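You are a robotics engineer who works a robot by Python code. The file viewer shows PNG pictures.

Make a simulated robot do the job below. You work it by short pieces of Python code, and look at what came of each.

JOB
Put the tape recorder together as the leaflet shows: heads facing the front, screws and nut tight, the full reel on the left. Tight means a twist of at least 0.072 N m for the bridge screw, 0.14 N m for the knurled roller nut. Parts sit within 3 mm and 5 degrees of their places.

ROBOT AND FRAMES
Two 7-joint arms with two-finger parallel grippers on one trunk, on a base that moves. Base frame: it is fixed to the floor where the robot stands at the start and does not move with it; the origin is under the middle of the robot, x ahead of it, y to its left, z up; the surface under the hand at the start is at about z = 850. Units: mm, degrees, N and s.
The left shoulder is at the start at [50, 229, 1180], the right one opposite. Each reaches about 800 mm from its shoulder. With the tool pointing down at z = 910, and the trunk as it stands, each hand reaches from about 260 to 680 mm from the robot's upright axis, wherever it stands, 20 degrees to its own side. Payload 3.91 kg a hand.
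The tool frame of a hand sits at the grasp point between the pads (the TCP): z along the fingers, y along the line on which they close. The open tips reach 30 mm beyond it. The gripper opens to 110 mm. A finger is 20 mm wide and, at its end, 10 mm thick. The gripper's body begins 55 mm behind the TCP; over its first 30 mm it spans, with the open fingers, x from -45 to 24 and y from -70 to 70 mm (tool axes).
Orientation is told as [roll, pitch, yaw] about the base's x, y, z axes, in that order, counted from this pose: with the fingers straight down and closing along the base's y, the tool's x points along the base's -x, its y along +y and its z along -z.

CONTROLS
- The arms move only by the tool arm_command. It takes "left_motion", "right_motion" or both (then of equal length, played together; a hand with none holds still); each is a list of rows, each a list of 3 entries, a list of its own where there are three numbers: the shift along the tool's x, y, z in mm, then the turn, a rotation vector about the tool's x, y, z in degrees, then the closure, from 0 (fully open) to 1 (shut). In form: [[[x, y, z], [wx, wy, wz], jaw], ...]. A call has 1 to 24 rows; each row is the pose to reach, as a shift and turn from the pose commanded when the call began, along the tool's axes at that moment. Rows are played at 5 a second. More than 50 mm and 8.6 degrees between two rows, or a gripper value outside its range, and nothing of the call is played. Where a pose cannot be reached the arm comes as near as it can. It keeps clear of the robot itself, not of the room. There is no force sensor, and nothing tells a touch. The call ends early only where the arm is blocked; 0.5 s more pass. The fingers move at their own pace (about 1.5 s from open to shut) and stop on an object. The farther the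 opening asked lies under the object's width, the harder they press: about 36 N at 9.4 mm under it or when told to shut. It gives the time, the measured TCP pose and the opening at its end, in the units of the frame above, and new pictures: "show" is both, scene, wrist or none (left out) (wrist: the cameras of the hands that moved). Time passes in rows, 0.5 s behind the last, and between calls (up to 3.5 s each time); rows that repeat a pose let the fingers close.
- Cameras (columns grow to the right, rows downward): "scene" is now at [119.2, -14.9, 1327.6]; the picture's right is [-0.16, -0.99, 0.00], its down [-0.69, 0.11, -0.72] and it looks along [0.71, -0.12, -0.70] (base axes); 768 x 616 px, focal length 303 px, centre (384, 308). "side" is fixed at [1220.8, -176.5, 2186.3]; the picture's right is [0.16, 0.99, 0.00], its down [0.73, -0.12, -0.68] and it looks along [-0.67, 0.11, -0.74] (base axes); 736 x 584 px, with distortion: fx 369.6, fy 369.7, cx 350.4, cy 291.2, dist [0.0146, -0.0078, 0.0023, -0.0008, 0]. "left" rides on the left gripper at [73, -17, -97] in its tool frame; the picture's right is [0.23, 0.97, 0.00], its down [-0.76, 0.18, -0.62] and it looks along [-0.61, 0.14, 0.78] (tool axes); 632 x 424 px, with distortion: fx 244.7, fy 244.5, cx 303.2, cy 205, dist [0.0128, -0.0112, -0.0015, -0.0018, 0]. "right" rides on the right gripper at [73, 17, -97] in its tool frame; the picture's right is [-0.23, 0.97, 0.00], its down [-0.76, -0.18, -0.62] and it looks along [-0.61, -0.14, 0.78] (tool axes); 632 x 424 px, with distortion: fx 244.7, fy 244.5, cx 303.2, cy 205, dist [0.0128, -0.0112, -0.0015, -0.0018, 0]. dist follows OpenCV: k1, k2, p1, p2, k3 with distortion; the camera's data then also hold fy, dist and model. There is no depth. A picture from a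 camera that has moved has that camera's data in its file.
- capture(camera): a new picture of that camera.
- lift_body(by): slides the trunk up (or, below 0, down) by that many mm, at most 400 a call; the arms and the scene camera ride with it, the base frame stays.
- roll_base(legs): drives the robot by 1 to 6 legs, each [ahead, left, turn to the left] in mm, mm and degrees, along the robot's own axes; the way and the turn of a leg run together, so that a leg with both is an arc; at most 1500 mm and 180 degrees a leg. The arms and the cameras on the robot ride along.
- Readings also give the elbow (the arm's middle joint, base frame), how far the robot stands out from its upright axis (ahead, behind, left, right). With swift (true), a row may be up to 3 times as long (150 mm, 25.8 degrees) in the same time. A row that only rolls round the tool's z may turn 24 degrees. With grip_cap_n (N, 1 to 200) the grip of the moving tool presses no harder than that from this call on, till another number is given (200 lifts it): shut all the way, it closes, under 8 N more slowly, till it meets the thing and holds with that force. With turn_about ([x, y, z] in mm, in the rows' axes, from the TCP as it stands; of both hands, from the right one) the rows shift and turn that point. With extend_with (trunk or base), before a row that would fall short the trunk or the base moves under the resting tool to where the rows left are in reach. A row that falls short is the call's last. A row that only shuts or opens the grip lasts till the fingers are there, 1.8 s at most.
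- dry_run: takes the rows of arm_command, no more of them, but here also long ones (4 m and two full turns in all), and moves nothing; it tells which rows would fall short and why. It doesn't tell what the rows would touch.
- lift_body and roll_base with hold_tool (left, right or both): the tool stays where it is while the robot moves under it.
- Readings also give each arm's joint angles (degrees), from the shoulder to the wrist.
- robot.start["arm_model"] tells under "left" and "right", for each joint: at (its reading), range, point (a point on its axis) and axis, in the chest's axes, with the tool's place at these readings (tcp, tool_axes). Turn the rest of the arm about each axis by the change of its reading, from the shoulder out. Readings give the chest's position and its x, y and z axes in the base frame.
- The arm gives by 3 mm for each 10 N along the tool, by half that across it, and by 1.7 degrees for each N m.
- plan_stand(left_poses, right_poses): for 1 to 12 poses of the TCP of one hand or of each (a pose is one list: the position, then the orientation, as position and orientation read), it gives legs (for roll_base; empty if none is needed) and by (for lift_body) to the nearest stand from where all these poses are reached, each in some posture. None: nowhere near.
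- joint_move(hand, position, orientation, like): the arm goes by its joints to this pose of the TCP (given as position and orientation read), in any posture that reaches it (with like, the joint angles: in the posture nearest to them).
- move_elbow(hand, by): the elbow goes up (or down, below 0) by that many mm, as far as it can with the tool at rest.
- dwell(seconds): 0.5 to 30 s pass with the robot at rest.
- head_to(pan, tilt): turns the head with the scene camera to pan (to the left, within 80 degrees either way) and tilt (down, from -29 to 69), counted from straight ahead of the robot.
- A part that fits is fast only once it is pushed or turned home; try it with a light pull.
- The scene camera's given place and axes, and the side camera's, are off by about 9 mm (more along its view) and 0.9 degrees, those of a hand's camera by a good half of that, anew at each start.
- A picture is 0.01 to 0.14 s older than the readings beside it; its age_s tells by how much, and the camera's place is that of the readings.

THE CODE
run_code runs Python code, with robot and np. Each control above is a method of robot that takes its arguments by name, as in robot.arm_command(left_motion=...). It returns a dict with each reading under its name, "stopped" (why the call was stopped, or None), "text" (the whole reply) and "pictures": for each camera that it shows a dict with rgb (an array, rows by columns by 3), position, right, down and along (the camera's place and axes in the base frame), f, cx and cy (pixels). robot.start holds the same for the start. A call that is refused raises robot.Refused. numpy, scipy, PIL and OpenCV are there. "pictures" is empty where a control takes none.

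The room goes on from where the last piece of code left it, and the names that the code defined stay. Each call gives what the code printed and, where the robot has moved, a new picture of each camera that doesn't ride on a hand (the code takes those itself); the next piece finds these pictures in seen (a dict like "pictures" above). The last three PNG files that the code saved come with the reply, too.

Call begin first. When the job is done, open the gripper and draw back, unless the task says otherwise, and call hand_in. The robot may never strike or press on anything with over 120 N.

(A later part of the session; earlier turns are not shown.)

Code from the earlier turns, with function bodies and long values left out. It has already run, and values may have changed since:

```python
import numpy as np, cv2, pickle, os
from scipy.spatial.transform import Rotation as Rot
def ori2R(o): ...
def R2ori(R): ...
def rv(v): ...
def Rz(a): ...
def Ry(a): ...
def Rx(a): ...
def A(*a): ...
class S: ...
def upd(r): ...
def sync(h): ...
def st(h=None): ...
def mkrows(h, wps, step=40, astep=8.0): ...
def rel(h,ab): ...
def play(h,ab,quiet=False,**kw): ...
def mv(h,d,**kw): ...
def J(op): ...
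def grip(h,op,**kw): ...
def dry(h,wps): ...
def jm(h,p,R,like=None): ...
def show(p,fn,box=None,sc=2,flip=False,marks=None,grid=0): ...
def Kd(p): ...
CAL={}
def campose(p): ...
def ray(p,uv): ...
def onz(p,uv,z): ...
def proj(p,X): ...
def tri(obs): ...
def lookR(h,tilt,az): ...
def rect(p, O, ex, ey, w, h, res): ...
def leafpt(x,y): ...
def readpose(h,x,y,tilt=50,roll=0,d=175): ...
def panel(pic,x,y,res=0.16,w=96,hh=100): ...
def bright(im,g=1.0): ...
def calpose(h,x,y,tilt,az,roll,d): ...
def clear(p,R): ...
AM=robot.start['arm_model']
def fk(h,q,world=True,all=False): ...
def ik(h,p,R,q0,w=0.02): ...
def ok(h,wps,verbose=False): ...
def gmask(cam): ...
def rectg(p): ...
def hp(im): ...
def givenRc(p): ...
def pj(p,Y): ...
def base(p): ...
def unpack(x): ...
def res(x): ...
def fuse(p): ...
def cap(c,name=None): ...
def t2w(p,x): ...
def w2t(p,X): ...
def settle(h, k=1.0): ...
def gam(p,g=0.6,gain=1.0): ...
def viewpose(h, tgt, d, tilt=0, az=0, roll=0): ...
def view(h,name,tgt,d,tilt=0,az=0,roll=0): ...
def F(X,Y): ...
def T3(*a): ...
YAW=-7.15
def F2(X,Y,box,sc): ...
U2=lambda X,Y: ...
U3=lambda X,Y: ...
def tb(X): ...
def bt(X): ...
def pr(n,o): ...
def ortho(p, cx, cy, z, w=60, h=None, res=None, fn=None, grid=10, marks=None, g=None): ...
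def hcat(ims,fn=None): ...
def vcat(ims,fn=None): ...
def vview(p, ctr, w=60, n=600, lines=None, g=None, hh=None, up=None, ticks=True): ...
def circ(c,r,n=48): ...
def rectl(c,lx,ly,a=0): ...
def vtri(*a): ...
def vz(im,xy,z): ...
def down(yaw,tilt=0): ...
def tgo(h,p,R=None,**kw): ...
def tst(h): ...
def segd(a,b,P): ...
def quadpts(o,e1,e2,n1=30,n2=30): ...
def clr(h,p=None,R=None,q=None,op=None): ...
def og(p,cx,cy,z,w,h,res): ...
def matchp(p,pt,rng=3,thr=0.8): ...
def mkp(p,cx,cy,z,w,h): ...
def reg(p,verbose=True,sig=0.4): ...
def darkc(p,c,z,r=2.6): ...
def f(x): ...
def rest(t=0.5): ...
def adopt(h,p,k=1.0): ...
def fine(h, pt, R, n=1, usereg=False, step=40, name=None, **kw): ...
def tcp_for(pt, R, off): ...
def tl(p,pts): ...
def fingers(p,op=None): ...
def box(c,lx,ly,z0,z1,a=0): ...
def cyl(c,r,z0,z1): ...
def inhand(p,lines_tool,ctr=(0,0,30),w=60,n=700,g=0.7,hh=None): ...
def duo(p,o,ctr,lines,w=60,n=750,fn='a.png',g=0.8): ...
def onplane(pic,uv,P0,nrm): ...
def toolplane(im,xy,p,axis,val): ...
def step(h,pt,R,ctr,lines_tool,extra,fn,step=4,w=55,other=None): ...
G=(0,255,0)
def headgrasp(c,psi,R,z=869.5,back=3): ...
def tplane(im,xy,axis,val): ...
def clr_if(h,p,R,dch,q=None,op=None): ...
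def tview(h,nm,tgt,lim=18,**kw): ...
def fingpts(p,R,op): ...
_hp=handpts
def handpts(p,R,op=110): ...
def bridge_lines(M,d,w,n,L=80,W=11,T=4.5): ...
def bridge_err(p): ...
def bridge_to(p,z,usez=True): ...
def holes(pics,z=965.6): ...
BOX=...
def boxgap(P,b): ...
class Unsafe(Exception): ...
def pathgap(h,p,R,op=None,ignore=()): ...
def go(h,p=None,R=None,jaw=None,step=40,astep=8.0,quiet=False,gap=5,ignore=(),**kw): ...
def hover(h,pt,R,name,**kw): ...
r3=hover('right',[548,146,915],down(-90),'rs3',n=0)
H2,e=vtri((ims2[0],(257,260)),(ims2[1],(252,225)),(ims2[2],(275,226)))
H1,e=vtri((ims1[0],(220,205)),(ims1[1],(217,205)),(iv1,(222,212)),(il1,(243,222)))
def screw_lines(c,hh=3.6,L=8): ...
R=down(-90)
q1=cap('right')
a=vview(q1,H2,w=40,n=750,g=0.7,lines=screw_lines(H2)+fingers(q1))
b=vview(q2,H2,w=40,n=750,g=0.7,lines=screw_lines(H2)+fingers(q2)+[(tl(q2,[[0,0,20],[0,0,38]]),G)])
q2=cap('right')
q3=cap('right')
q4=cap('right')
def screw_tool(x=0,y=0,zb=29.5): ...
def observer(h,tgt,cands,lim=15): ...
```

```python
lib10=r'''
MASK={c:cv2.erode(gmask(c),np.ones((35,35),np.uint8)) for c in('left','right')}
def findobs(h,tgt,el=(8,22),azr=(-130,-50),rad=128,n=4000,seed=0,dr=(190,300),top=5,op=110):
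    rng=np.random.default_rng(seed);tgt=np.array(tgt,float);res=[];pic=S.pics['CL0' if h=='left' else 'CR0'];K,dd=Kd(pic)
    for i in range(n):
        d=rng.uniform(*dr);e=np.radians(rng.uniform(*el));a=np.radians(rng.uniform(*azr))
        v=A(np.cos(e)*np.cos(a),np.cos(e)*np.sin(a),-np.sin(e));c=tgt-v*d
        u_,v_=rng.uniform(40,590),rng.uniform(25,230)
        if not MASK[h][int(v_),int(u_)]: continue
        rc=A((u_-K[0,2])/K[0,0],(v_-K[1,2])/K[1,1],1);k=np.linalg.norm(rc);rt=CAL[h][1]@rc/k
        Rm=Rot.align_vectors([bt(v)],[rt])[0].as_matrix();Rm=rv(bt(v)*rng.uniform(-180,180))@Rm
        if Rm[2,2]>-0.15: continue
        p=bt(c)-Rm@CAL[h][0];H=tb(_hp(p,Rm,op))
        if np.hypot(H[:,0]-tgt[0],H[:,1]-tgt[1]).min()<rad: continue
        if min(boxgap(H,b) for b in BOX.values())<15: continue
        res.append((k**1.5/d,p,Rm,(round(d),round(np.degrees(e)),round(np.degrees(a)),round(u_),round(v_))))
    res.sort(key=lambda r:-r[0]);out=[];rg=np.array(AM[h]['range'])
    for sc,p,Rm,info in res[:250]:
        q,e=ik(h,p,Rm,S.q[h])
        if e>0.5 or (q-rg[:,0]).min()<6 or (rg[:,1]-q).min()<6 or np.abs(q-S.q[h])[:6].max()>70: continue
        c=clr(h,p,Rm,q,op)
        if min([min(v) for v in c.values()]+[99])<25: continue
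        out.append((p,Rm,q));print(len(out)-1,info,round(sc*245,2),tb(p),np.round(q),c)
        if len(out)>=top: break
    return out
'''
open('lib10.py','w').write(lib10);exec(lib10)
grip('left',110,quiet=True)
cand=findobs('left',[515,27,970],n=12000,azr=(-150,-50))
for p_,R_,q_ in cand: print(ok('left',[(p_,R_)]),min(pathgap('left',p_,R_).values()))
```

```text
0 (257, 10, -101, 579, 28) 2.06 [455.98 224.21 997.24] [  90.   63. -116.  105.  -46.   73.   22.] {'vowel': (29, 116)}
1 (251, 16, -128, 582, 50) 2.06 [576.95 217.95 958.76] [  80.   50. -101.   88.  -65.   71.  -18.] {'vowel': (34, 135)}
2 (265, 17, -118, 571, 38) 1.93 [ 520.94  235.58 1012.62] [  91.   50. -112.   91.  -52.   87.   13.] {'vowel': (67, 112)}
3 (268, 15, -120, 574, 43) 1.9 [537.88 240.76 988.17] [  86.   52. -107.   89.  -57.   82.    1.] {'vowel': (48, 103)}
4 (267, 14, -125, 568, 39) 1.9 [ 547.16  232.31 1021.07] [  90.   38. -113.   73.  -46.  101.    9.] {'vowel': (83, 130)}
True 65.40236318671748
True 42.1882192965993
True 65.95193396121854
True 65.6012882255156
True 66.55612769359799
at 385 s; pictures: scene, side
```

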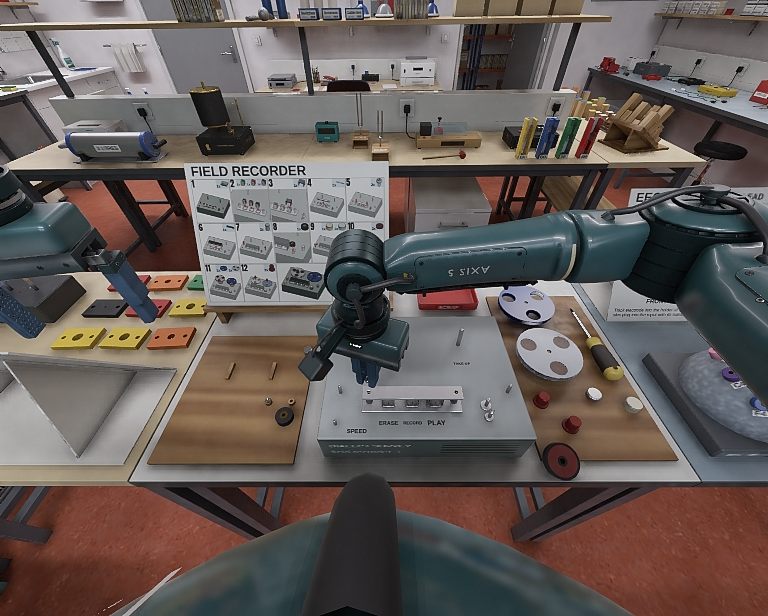

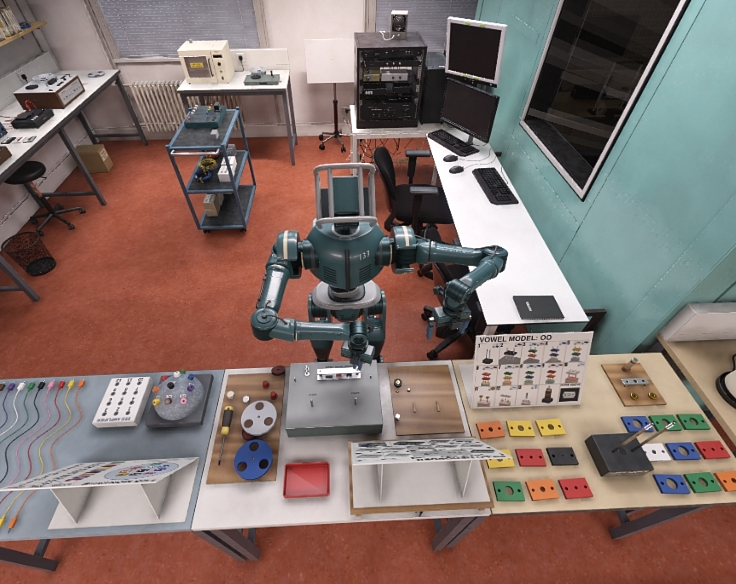

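```python
p_,R_,q_=cand[2]
go('left',p_+A(0,0,110),R_,quiet=True);print(clr('left'));go('left',p_,R_,quiet=True);tst('left');print(clr('left'))
HL=A(515.0,27.4,965.6);HRt=A(514.75,-112.4,965.6)
R=down(-30)
p=fine('right',[HL[0],HL[1],1010],R,usereg=True,step=10);tst('right')
o=cap('left');reg(o)
stl=screw_tool(0,0,29)
def TL(p,ls): return [(tl(p,l[0]),l[1]) if isinstance(l,tuple) else tl(p,l) for l in ls]
duo(p,o,HL+A(0,0,9),TL(p,stl)+[(circ(HL,3),G)],w=36)
show(o,'b.png',sc=1.5)
```

```text
{}
left table p [ 520.2   233.36 1011.3 ] aim [ 520.94  235.58 1012.62] yaw 154.2 rp [ 32.2 -25.2] op 110.0 q [  93   49 -116   91  -51   84   12] elb [ 399.  456. 1276.]
{'vowel': (75, 113)}
 fine err [ 0.81 -0.13  0.45] [-0.09  0.    0.34] reg
 fine err [-0.15  0.59  0.33] [ 0.36 -0.02 -0.2 ] reg
right table p [ 514.88   28.31 1011.1 ] aim [ 515.    27.4 1010. ] yaw -30.2 rp [0.2 0.2] op 8.3 q [ 85  12 -98 102 -97  82 -59] elb [ 498. -272. 1242.]
reg: no match
at 392 s; pictures: scene, side, a.png, b.png
```

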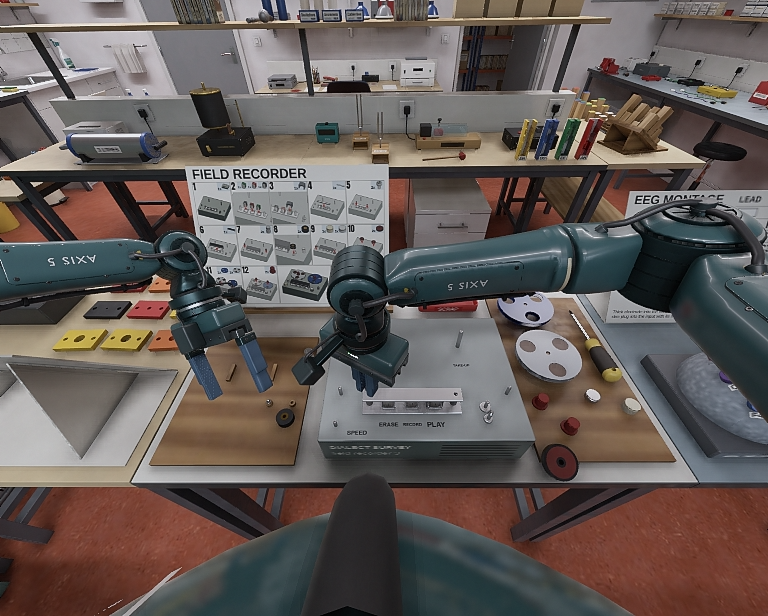

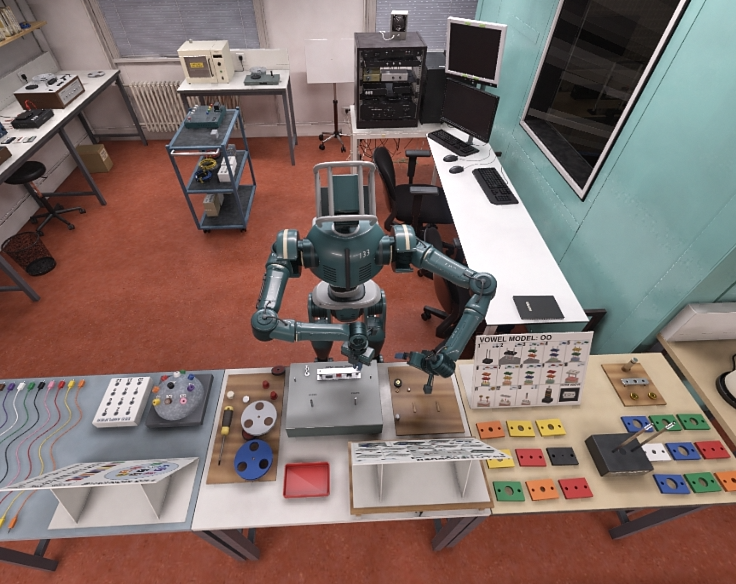

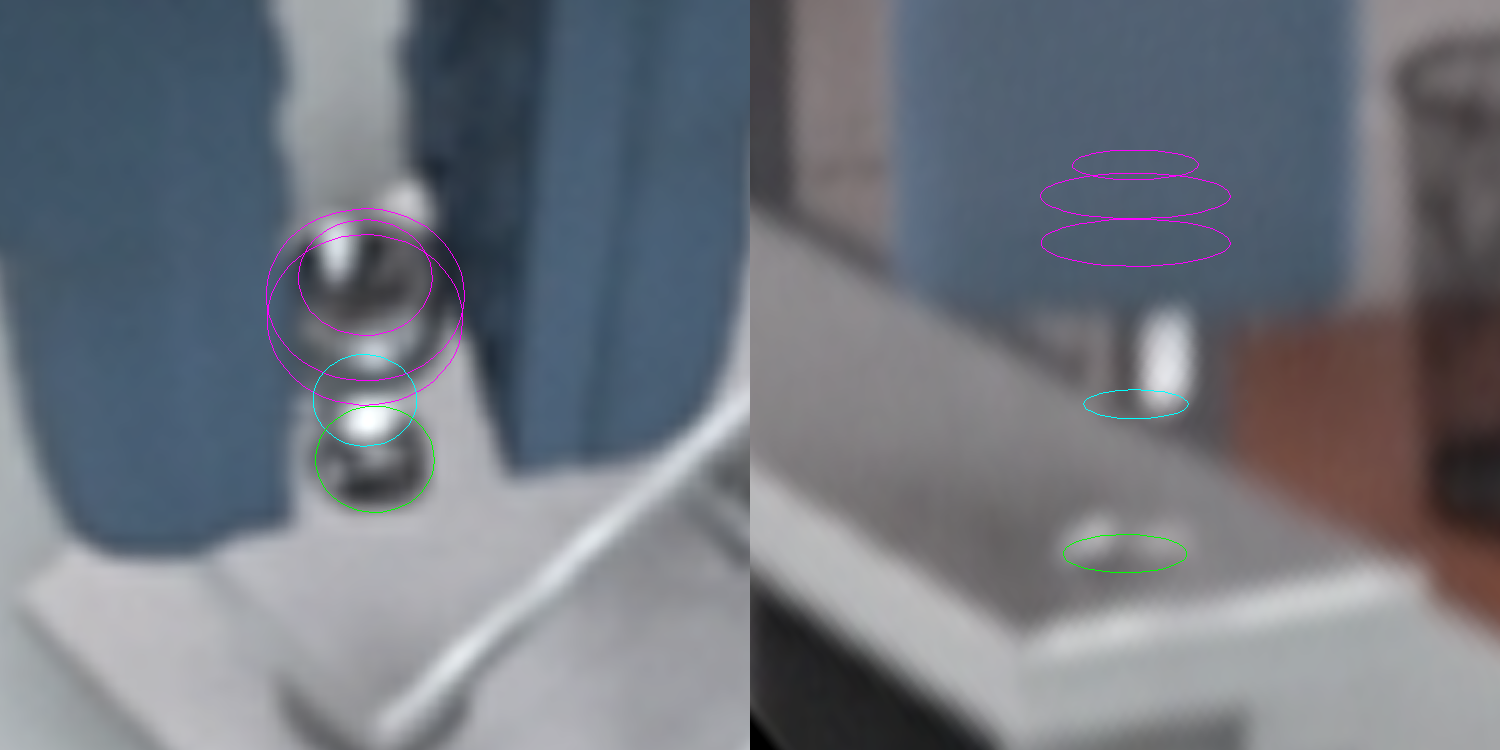

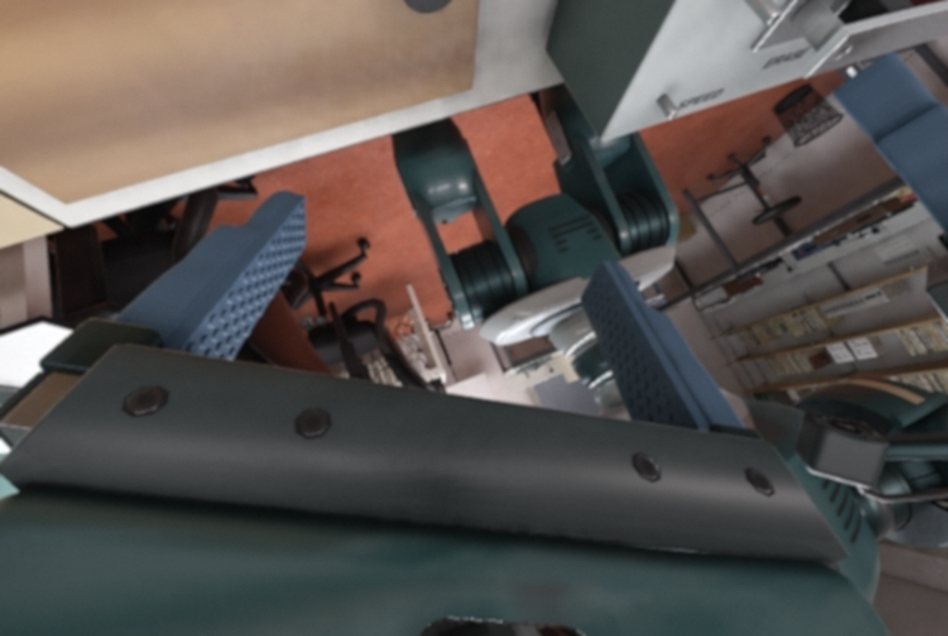

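```python
def watch(h,ctr,lt,extra,w=30,n=600,g=0.8):
    rest();p=cap(h);x=reg(p,False);o=cap('left' if h=='right' else 'right');reg(o,False)
    print(' at',tb(p['tp']),'yaw',round(R2ori(p['tR'])[2]-YAW,2),'rp',R2ori(p['tR'])[:2],'op',S.op[h],'' if x is not None else 'NOREG')
    return p,o,duo(p,o,ctr,TL(p,lt)+extra,w=w,n=n,fn=None,g=g)
adopt('right',p)
tgo('right',[HL[0],HL[1],1004.5],R,step=3,quiet=True,ignore=('bridge',))
p,o,ia=watch('right',HL+A(0,0,5),stl,[(circ(HL,3),G)])
R=down(55)
tgo('right',[HL[0],HL[1],1004.5],R,quiet=True,ignore=('bridge',));tst('right')
p,o,ib=watch('right',HL+A(0,0,5),stl,[(circ(HL,3),G)])
vcat([ia,ib],'a.png')
```

```text
at [ 515.1    27.15 1004.12] yaw -30.16 rp [-0.12 -0.02] op 8.3 
right table p [ 513.49   27.33 1004.7 ] aim [ 515.    27.4 1004.5] yaw 54.9 rp [-0.3  0.1] op 8.3 q [  87   12 -101  101  -96   80 -144] elb [ 500. -268. 1253.]
 at [ 515.28   27.09 1004.1 ] yaw 55.06 rp [-0.29  0.02] op 8.3
at 395 s; pictures: scene, side, a.png
```

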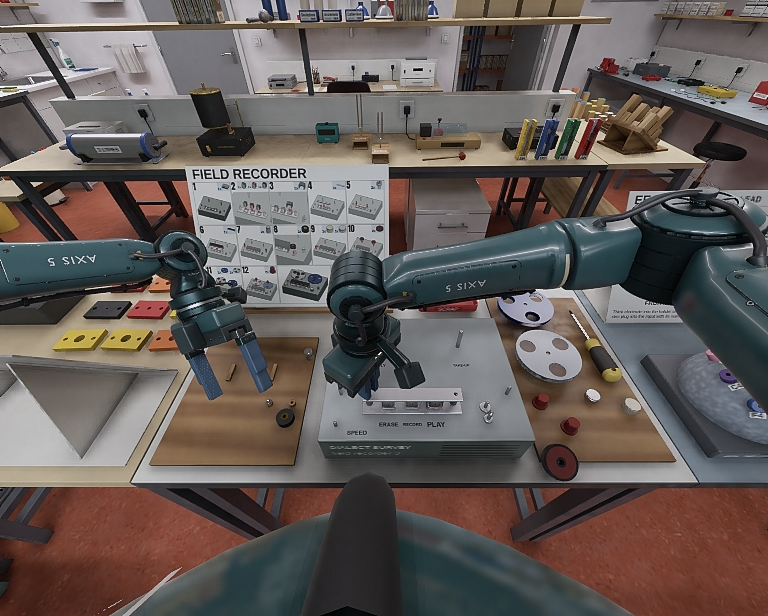

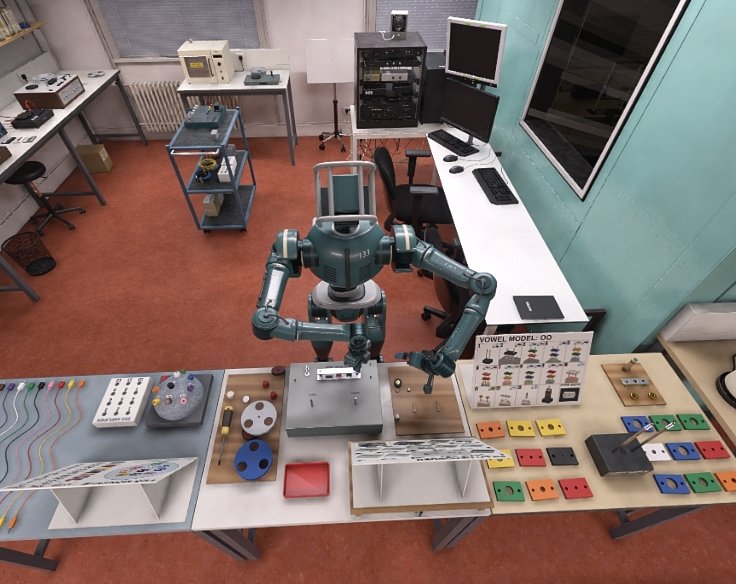

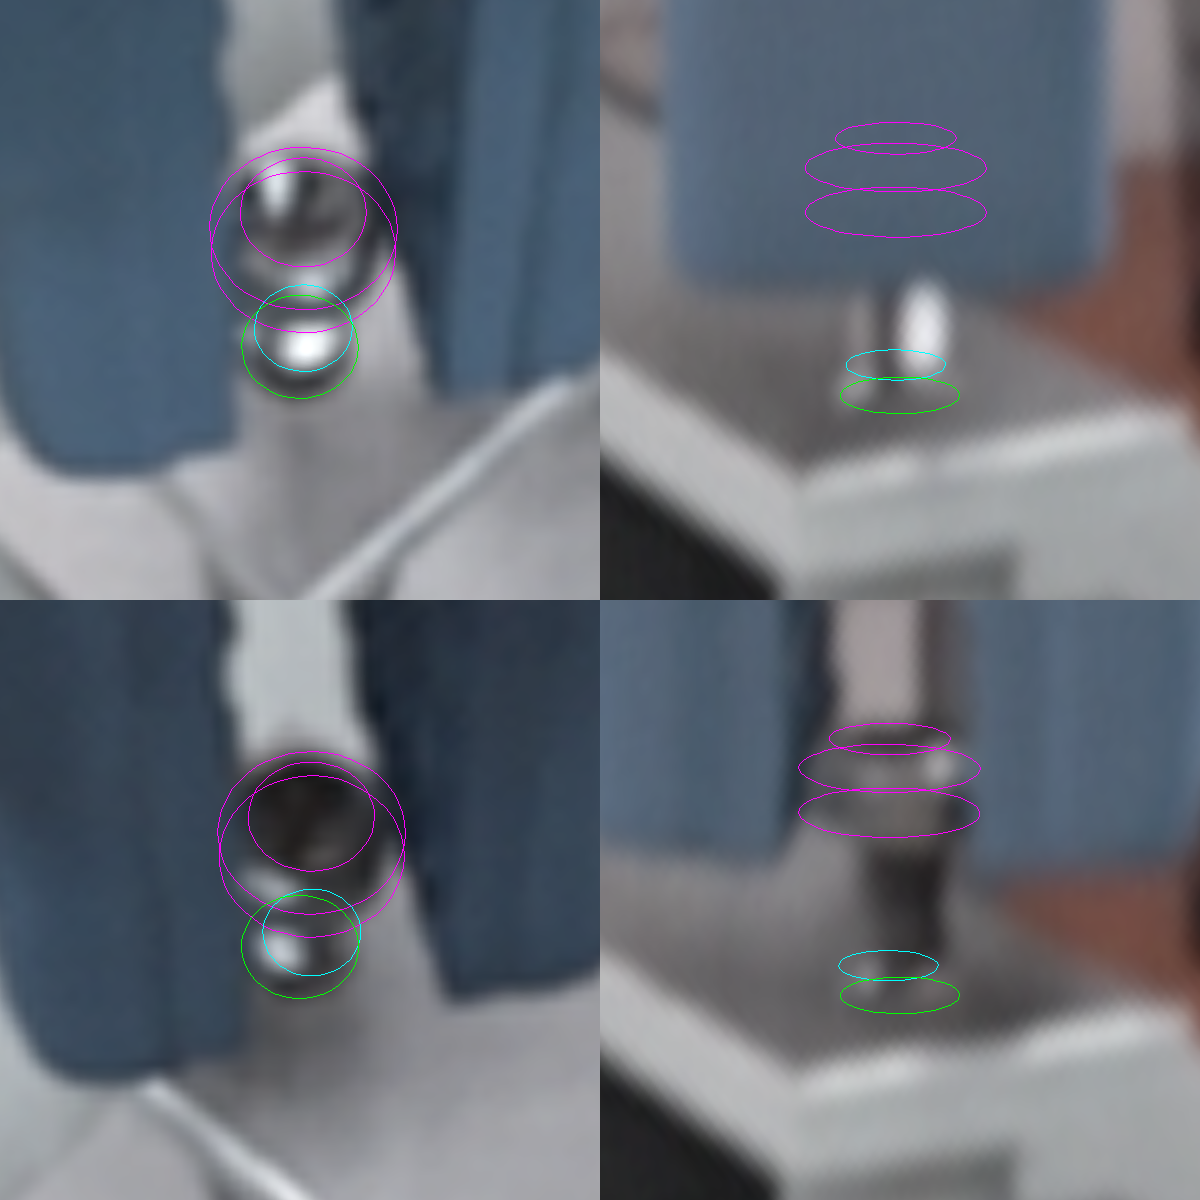

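```python
xy=A(HL[0]-0.2,HL[1]+0.3)
for z in(1002,1000,998.5,997,996):
    tgo('right',[*xy,z],R,step=1.5,quiet=True,gap=None)
    p,o,im=watch('right',HL+A(0,0,4),stl,[(circ(HL,3),G)],n=750)
    if tb(p['tp'])[2]-z>0.7: break
im.save('a.png')
```

```text
at [ 515.33   27.16 1001.67] yaw 54.95 rp [-0.3   0.04] op 8.3 
 at [515.53  27.95 999.63] yaw 54.94 rp [-0.33  0.13] op 8.3 
 at [515.59  27.54 997.87] yaw 54.95 rp [-0.43 -0.02] op 8.3 
 at [515.54  27.53 997.86] yaw 54.95 rp [-0.46 -0.07] op 8.3
at 399 s; pictures: scene, side, a.png
```

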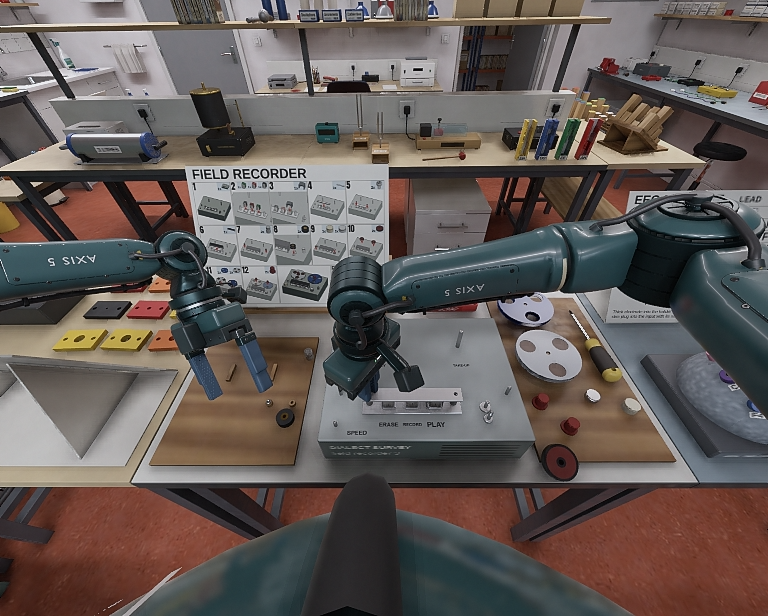

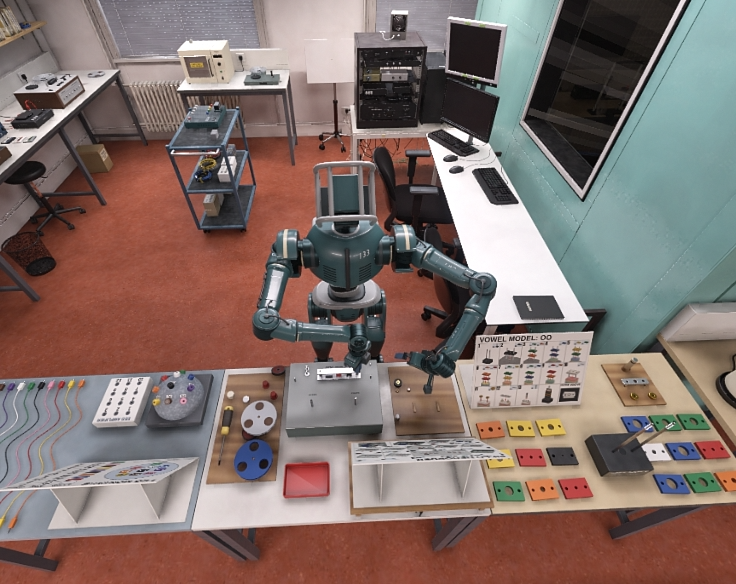

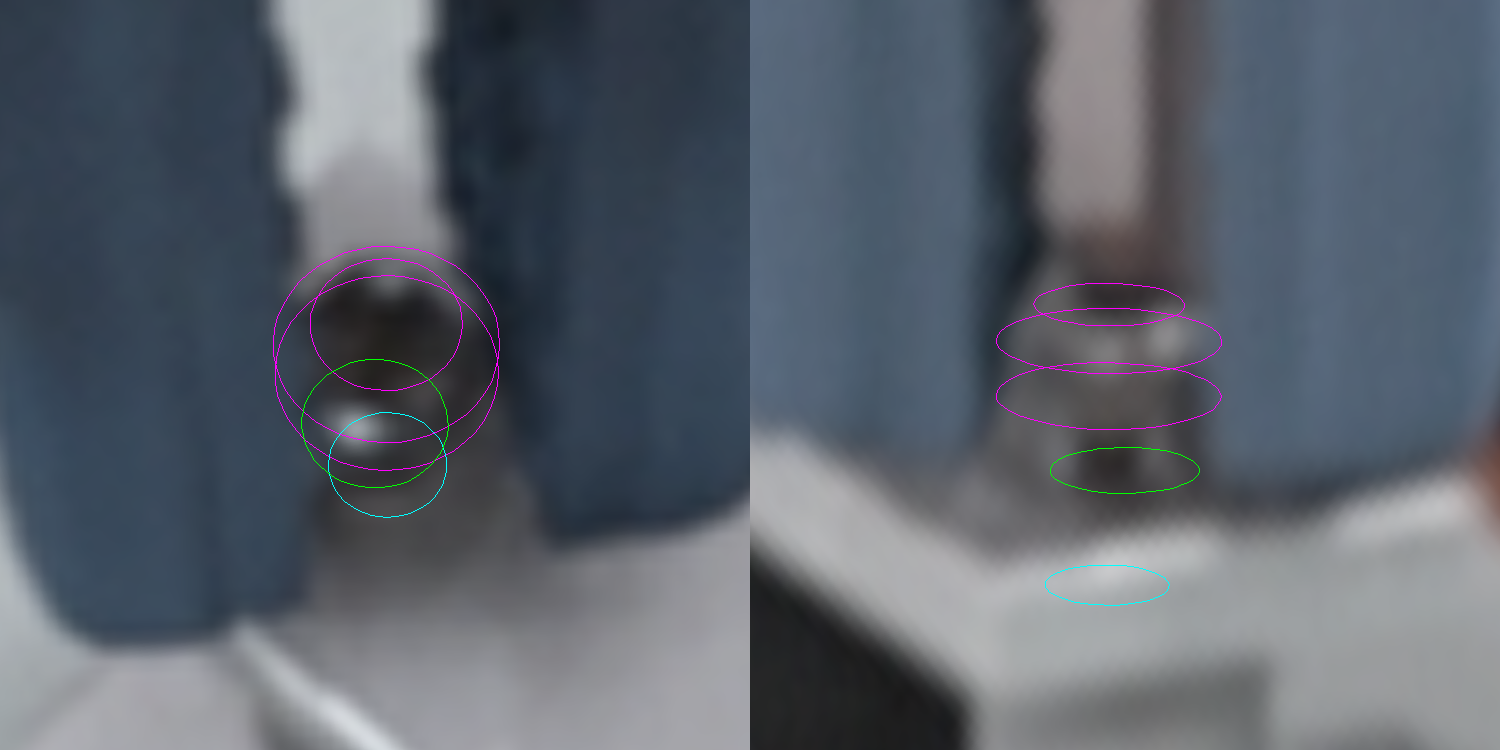

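```python
log=[]
for i,yaw in enumerate((-45,-145,-245)):
    R=down(yaw)
    tgo('right',[xy[0],xy[1]-0.1,996.8-0.22*(i+1)],R,quiet=True,gap=None)
    p,o,im=watch('right',HL+A(0,0,4),stl,[(circ(HL,3),G)],n=500);log.append(im);print(S.q['right'][6])
vcat(log,'a.png')
```

```text
at [514.82  26.95 997.58] yaw -44.76 rp [-0.24 -0.36] op 8.3 
-44.8
 at [514.42  27.82 997.18] yaw -145.04 rp [ 0.28 -0.01] op 8.3 
54.6
 at [515.44  28.03 996.99] yaw 115.02 rp [0.07 0.28] op 8.3 
152.5
at 410 s; pictures: scene, side, a.png
```

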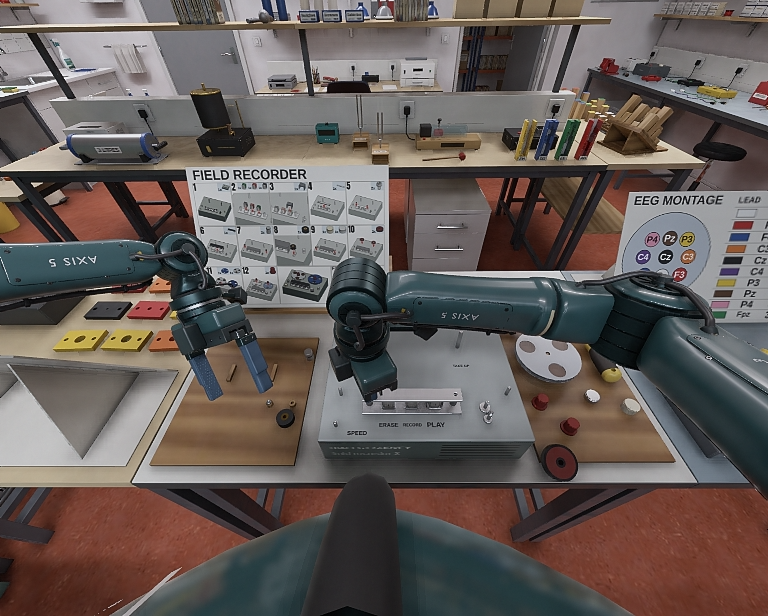

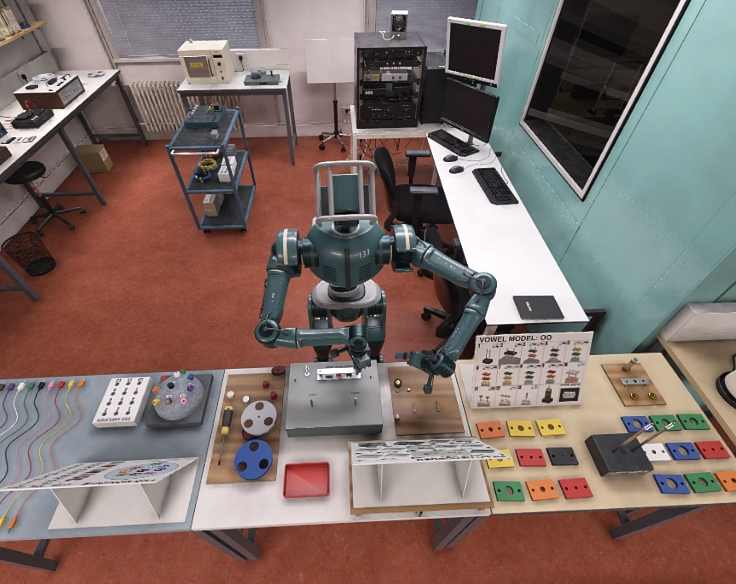

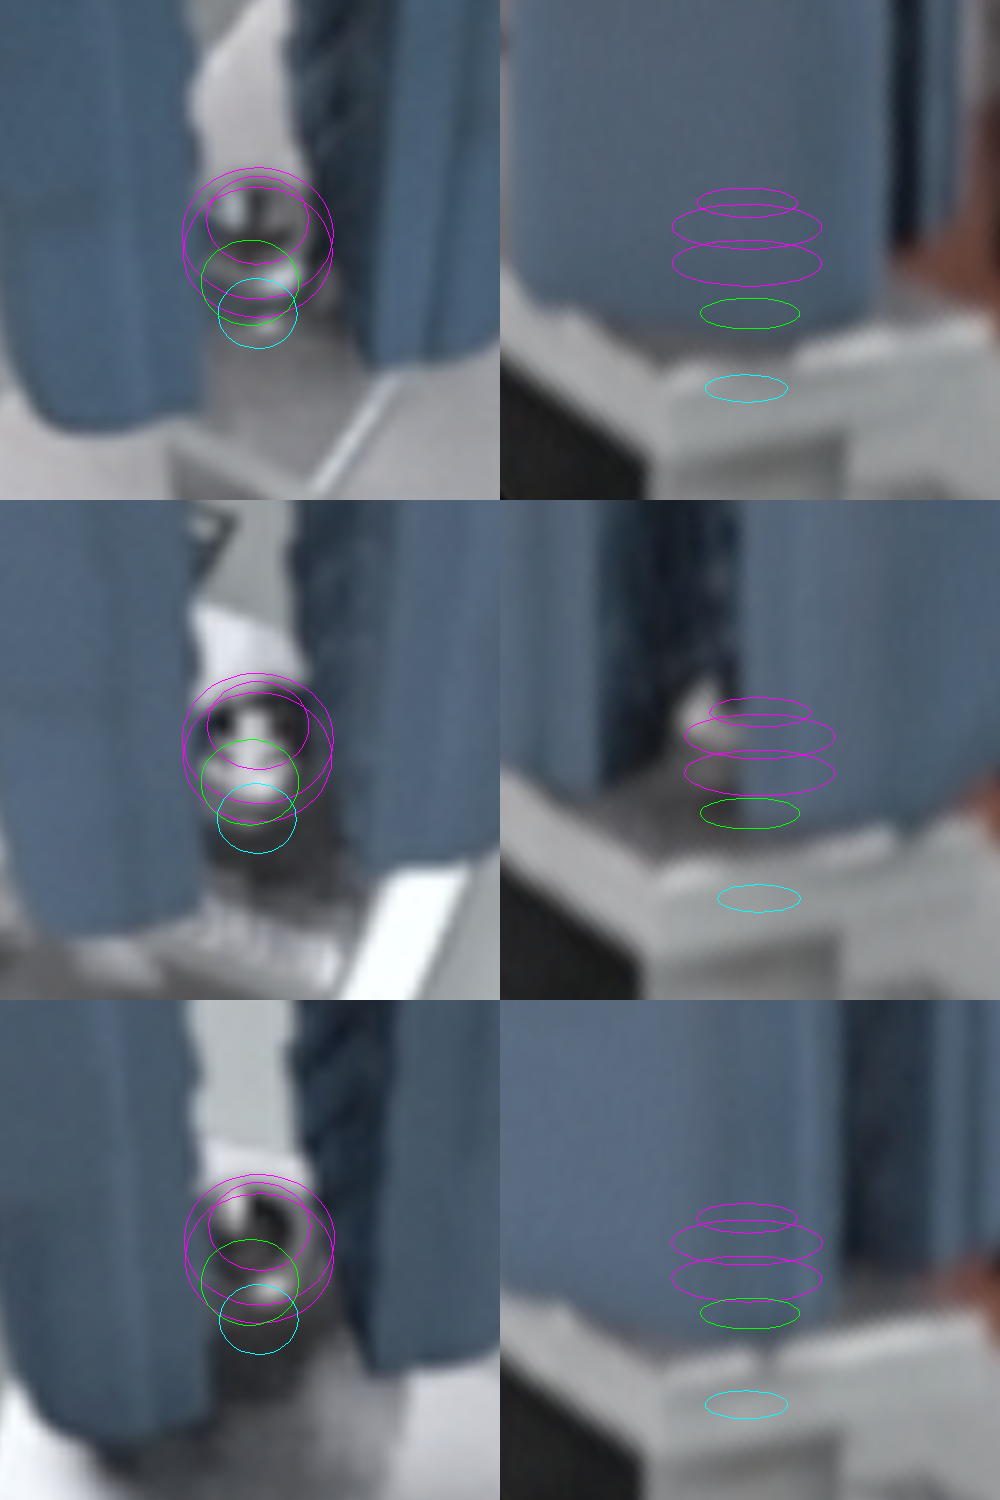

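```python
tgo('right',[515.3,27.9,998.8],R,quiet=True,gap=None);p,o,im=watch('right',HL+A(0,0,4),stl,[])
tgo('right',[515.3,27.9,997.3],R,quiet=True,gap=None)
grip('right',16,quiet=True)
tgo('right',[515.3,27.9,1015],R,quiet=True,step=6,gap=None)
tgo('right',[515.3,27.9,1015],down(-120),quiet=True)
tgo('right',[515.3,27.9,1015],down(0),quiet=True);tst('right')
p,o,im=watch('right',HL+A(0,0,3),[],screw_lines(A(515,27.45,969.7))[:3],w=30,n=750);im.save('a.png');holes([p])
```

```text
at [515.52  28.04 997.  ] yaw 115.07 rp [0.22 0.24] op 8.3 
right table p [ 513.28   27.4  1014.1 ] aim [ 515.3   27.9 1015. ] yaw 0.4 rp [-0.3 -0.1] op 16.0 q [ 84  12 -97 102 -97  84 -89] elb [ 498. -269. 1240.]
 at [ 514.09   27.48 1014.24] yaw 0.28 rp [-0.32 -0.14] op 16.0 
[array([ 2.73, -0.52]), array([-0.34,  0.26])]
at 417 s; pictures: scene, side, a.png
```

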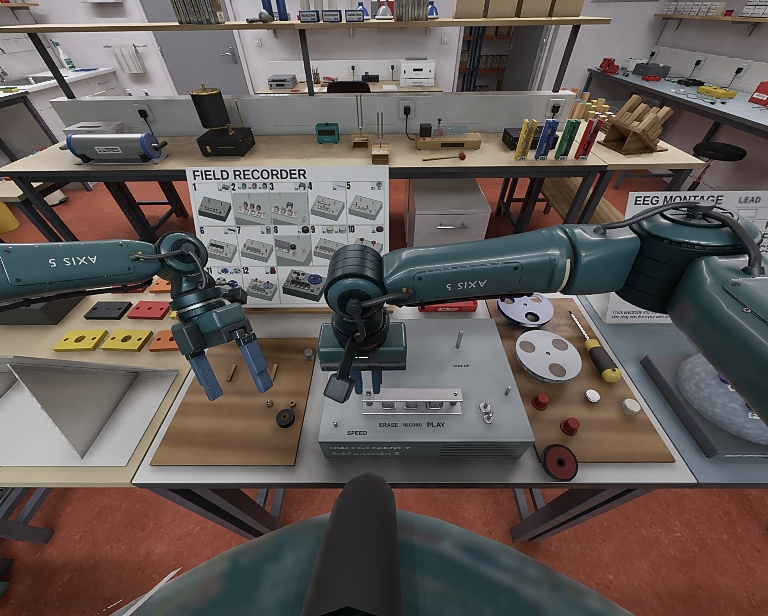

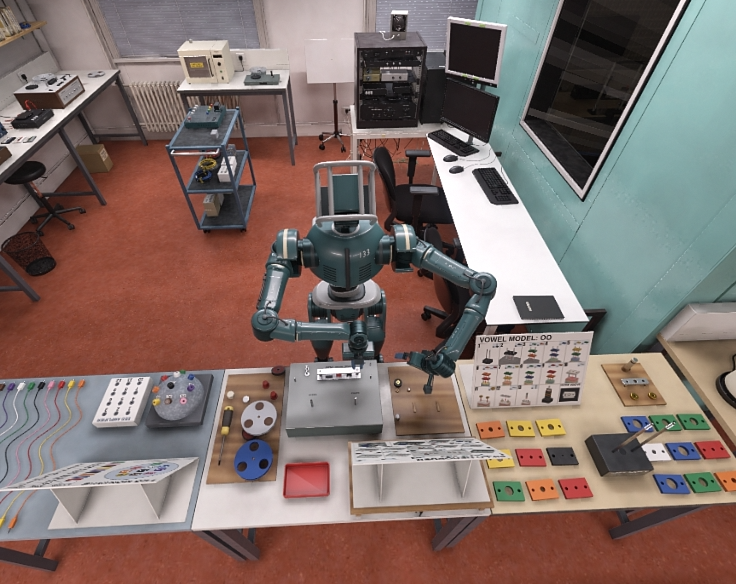

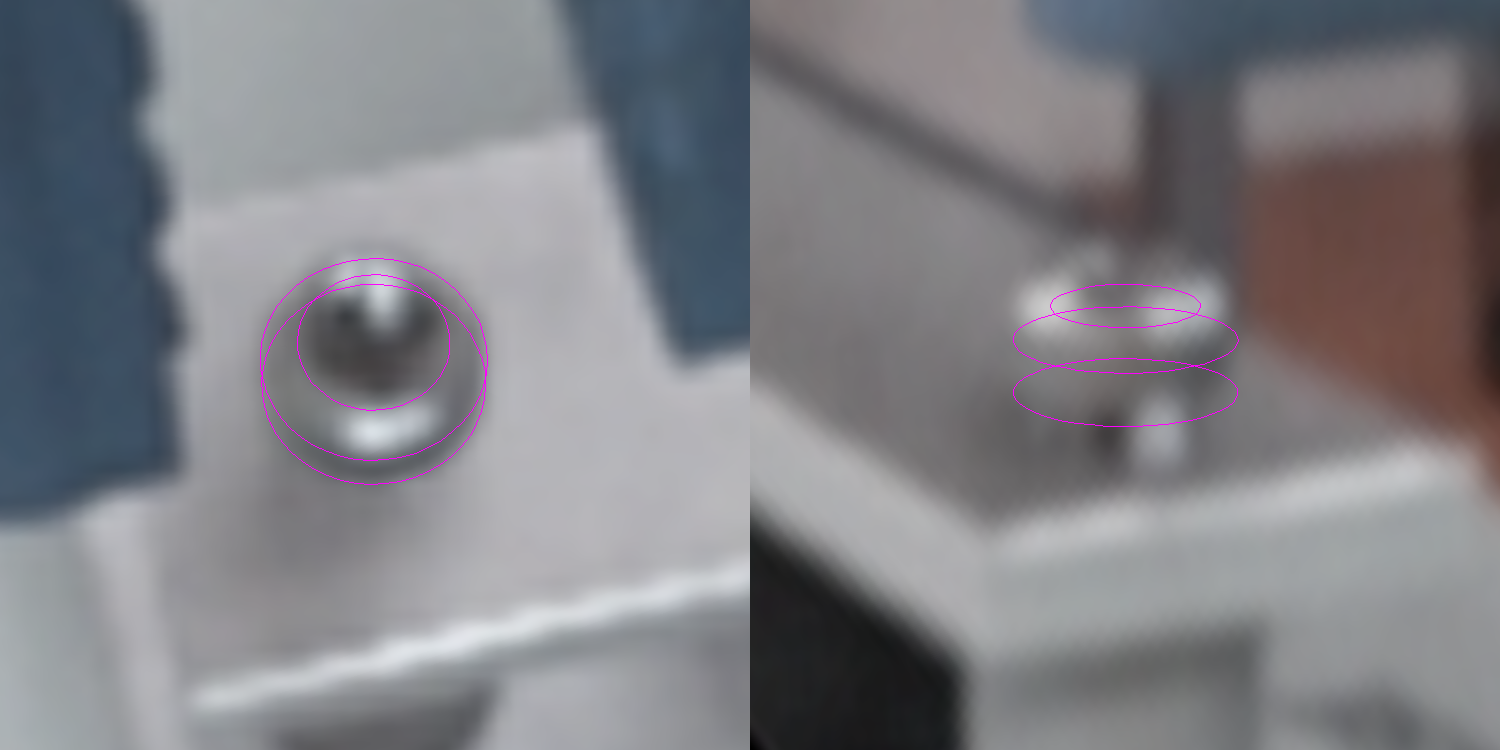

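```python
tgo('right',[515,27,1060],down(0),quiet=True);tgo('right',[500,-300,1080],down(0),quiet=True,jaw=0);tst('right')
cand=findobs('right',[515,-112.4,972],n=12000,azr=(50,150),el=(10,24),top=6)
tgo('left',[520,233,1030],down(100),quiet=True,jaw=J(20));tst('left')
R=down(90)
w1=fine('left',[553.9,227.7,922],R,step=20);tst('left')
R2=down(90,30)
w2=fine('left',[553.9,212,920],R2,n=0)
R0_=down(180)
w3=fine('left',[553.9,227.7,922],R0_,n=0)
iw=[vview(q,H1,w=22,n=500,g=0.7,lines=[circ(A(553.9,227.7,868.7),4.5)]) for q in(w1,w2,w3)];hcat(iw,'a.png')
```

```text
right table p [ 499.11 -299.1  1081.  ] aim [ 500. -300. 1080.] yaw 0.2 rp [-0.2  0. ] op 110.0 q [  90   75  -90  126  -91   90 -129] elb [ 292. -520. 1272.]
0 (273, 14, 51, 582, 30) 1.95 [ 446.   -321.41  967.26] [  79.  102. -116.  132. -108.   28. -130.] {}
1 (267, 11, 60, 565, 33) 1.9 [ 493.39 -323.33  975.16] [  76.   97. -111.  126.  -98.   21. -153.] {}
2 (261, 20, 79, 573, 64) 1.89 [ 496.22 -316.29  949.61] [  65.   71.  -92.   92.  -58.   75. -161.] {}
3 (274, 14, 56, 571, 40) 1.85 [ 385.14 -284.14  931.79] [  61.   87. -111.  109.  -32.   52. -158.] {}
4 (261, 14, 65, 556, 61) 1.81 [ 506.71 -315.46  972.94] [  75.   91. -106.  121.  -87.   31. -163.] {}
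5 (268, 14, 127, 65, 36) 1.78 [ 558.29 -314.66  993.64] [  82.   53. -103.   72.  -57.   97.  -14.] {}
left table p [ 518.48  230.22 1030.4 ] aim [ 520.  233. 1030.] yaw 100.2 rp [-0.3  0.3] op 19.6 q [ 103   56 -116  121  -92   73  -16] elb [ 371.  476. 1308.]
 fine err [-0.43 -1.38 -0.6 ] [-0.08 -0.33  0.23] 
 fine err [-0.46 -0.55 -0.23] [-0.09  0.15 -0.27] 
left table p [552.74 227.87 921.3 ] aim [553.9 227.7 922. ] yaw 89.8 rp [0.1 0.2] op 19.6 q [  88   47 -119  105 -100   61  -29] elb [ 412.  445. 1255.]
 fine err [ 0.37 -0.1  -1.17] [ 0.01  0.24 -0.12] 
Traceback (most recent call last):
  File "code89", line 10, in <module>
    w3=fine('left',[553.9,227.7,922],R0_,n=0)
Unsafe: left to [553.9 227.7 922. ]: {'pinGL': np.float64(4.4)}
at 427 s; pictures: scene, side
```

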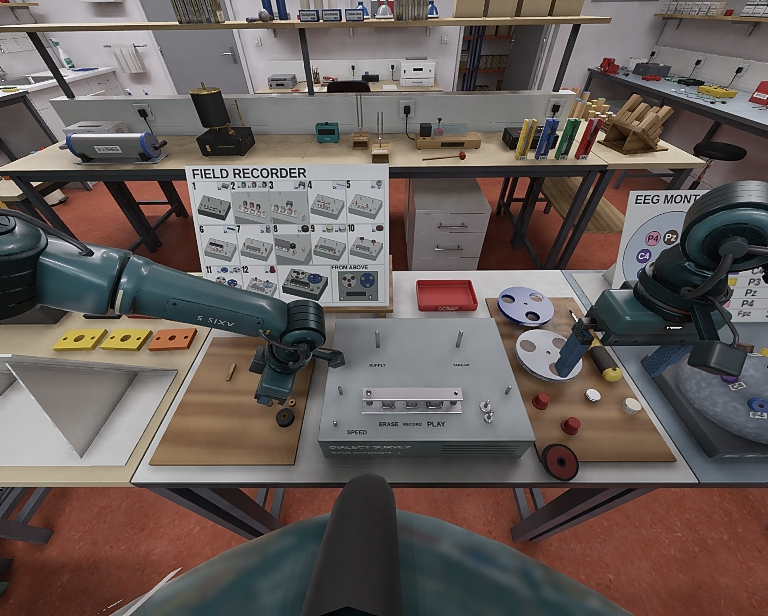

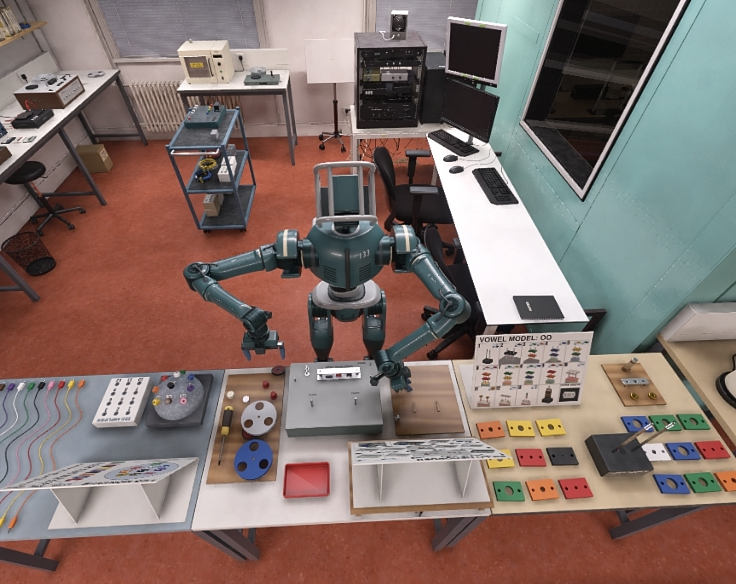

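```python
tgo('left',[553.9,227.7,945],down(90),quiet=True,gap=3)
R=down(180)
w3=fine('left',[553.9,227.7,922],R,n=0)
iw=[vview(q,H1,w=22,n=500,g=0.7,lines=screw_lines(A(553.9,227.7,868.3))[:3]) for q in(w1,w2,w3)];hcat(iw,'a.png')
```

```text
fine err [-0.68 -0.74  1.69] [-0.26  0.22  0.04]
at 432 s; pictures: scene, side, a.png
```

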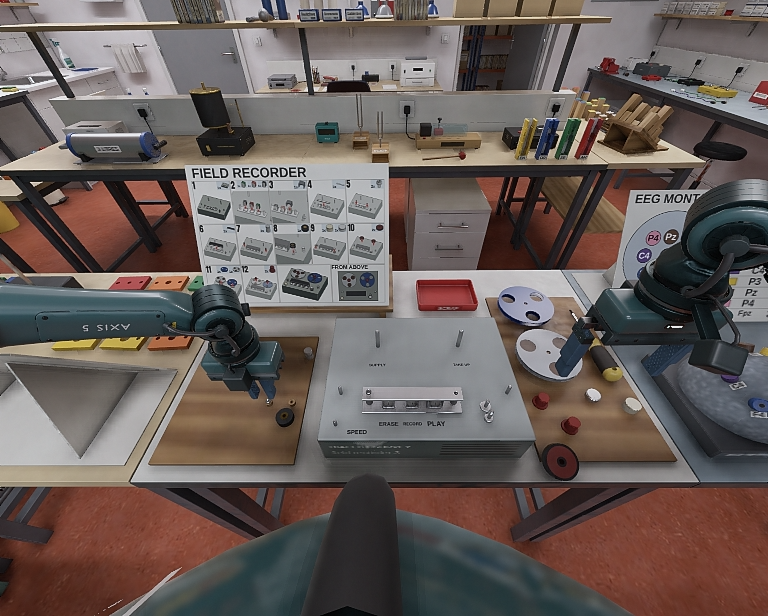

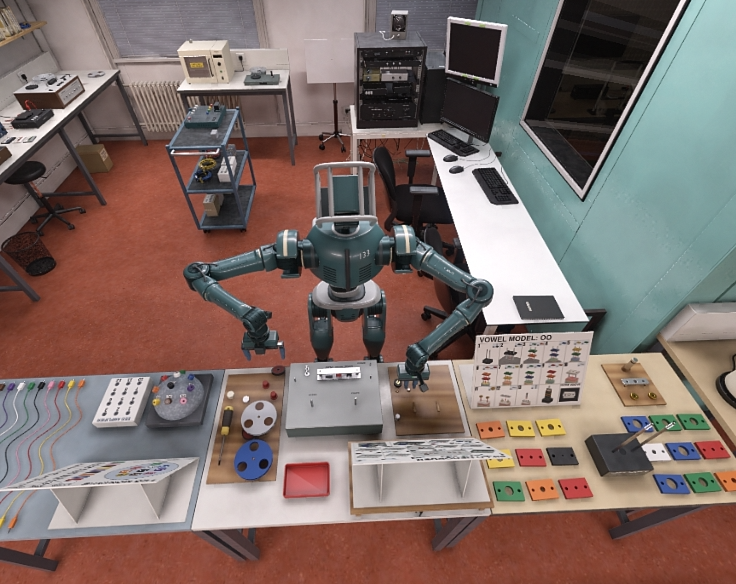

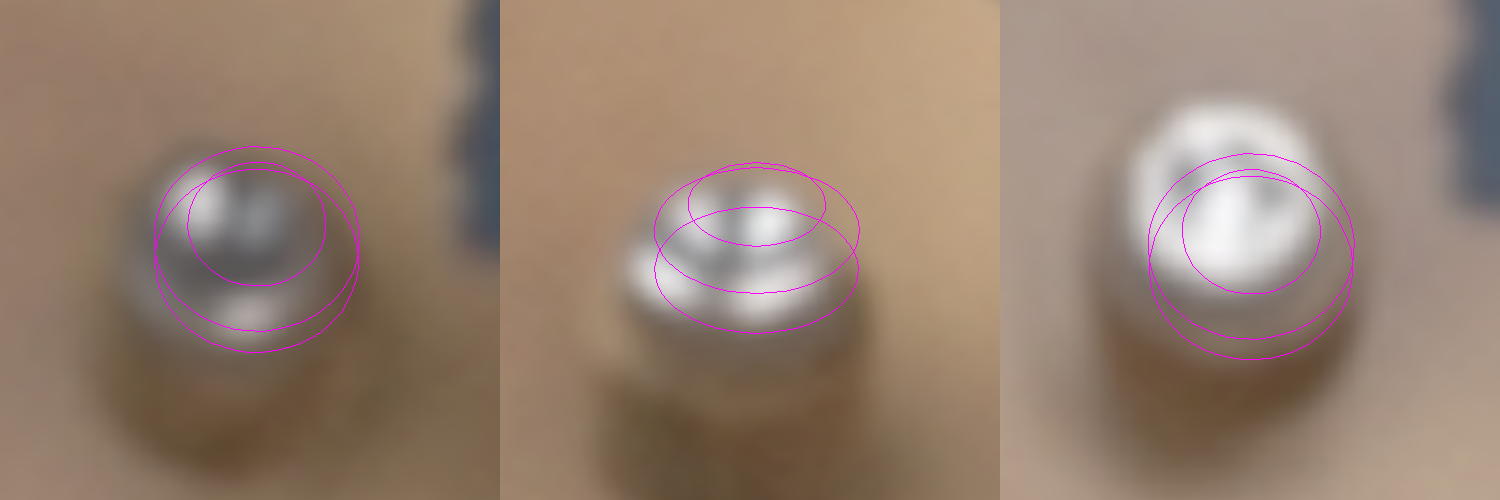

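```python
H1b,e=vtri((iw[0],(228,250)),(iw[1],(232,265)),(iw[2],(222,215)));print(H1b,e)
adopt('left',w3)
tgo('left',[H1b[0],H1b[1],897.5],R,step=5,quiet=True,jaw=J(18));rest();q2=cap('left');print(tb(q2['tp']))
tgo('left',[H1b[0],H1b[1],895.5],R,step=2,quiet=True);rest();q3=cap('left');print(tb(q3['tp']))
hcat([inhand(q,screw_tool(0,0,29.8)+[(np.array([[0,0,20],[0,0,38]]),G)],w=30,n=700) for q in(q2,q3)],'a.png')
```

```text
[552.79 226.37 868.28] [0.62 0.54 0.37]
Traceback (most recent call last):
  File "code91", line 4, in <module>
    tgo('left',[H1b[0],H1b[1],897.5],R,step=5,quiet=True,jaw=J(18));rest();q2=cap('left');print(tb(q2['tp']))
    ~~~^^^^^^^^^^^^^^^^^^^^^^^^^^^^^^^^^^^^^^^^^^^^^^^^^^^^^^^^^^^^
Unsafe: left to [552.79 226.37 897.5 ]: {'roller': np.float64(3.2)}
at 432 s; pictures: none, as the robot has not moved
```

```python
tgo('left',[H1b[0],H1b[1],897.5],R,step=5,quiet=True,jaw=J(18),ignore=('roller',));rest();q2=cap('left');print(tb(q2['tp']))
tgo('left',[H1b[0],H1b[1],895.5],R,step=2,quiet=True);rest();q3=cap('left');print(tb(q3['tp']))
hcat([inhand(q,screw_tool(0,0,29.8)+[(np.array([[0,0,20],[0,0,38]]),G)],w=30,n=700) for q in(q2,q3)],'a.png')
```

```text
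[552.92 226.75 896.07]
[553.45 226.5  894.13]
at 435 s; pictures: scene, side, a.png
```

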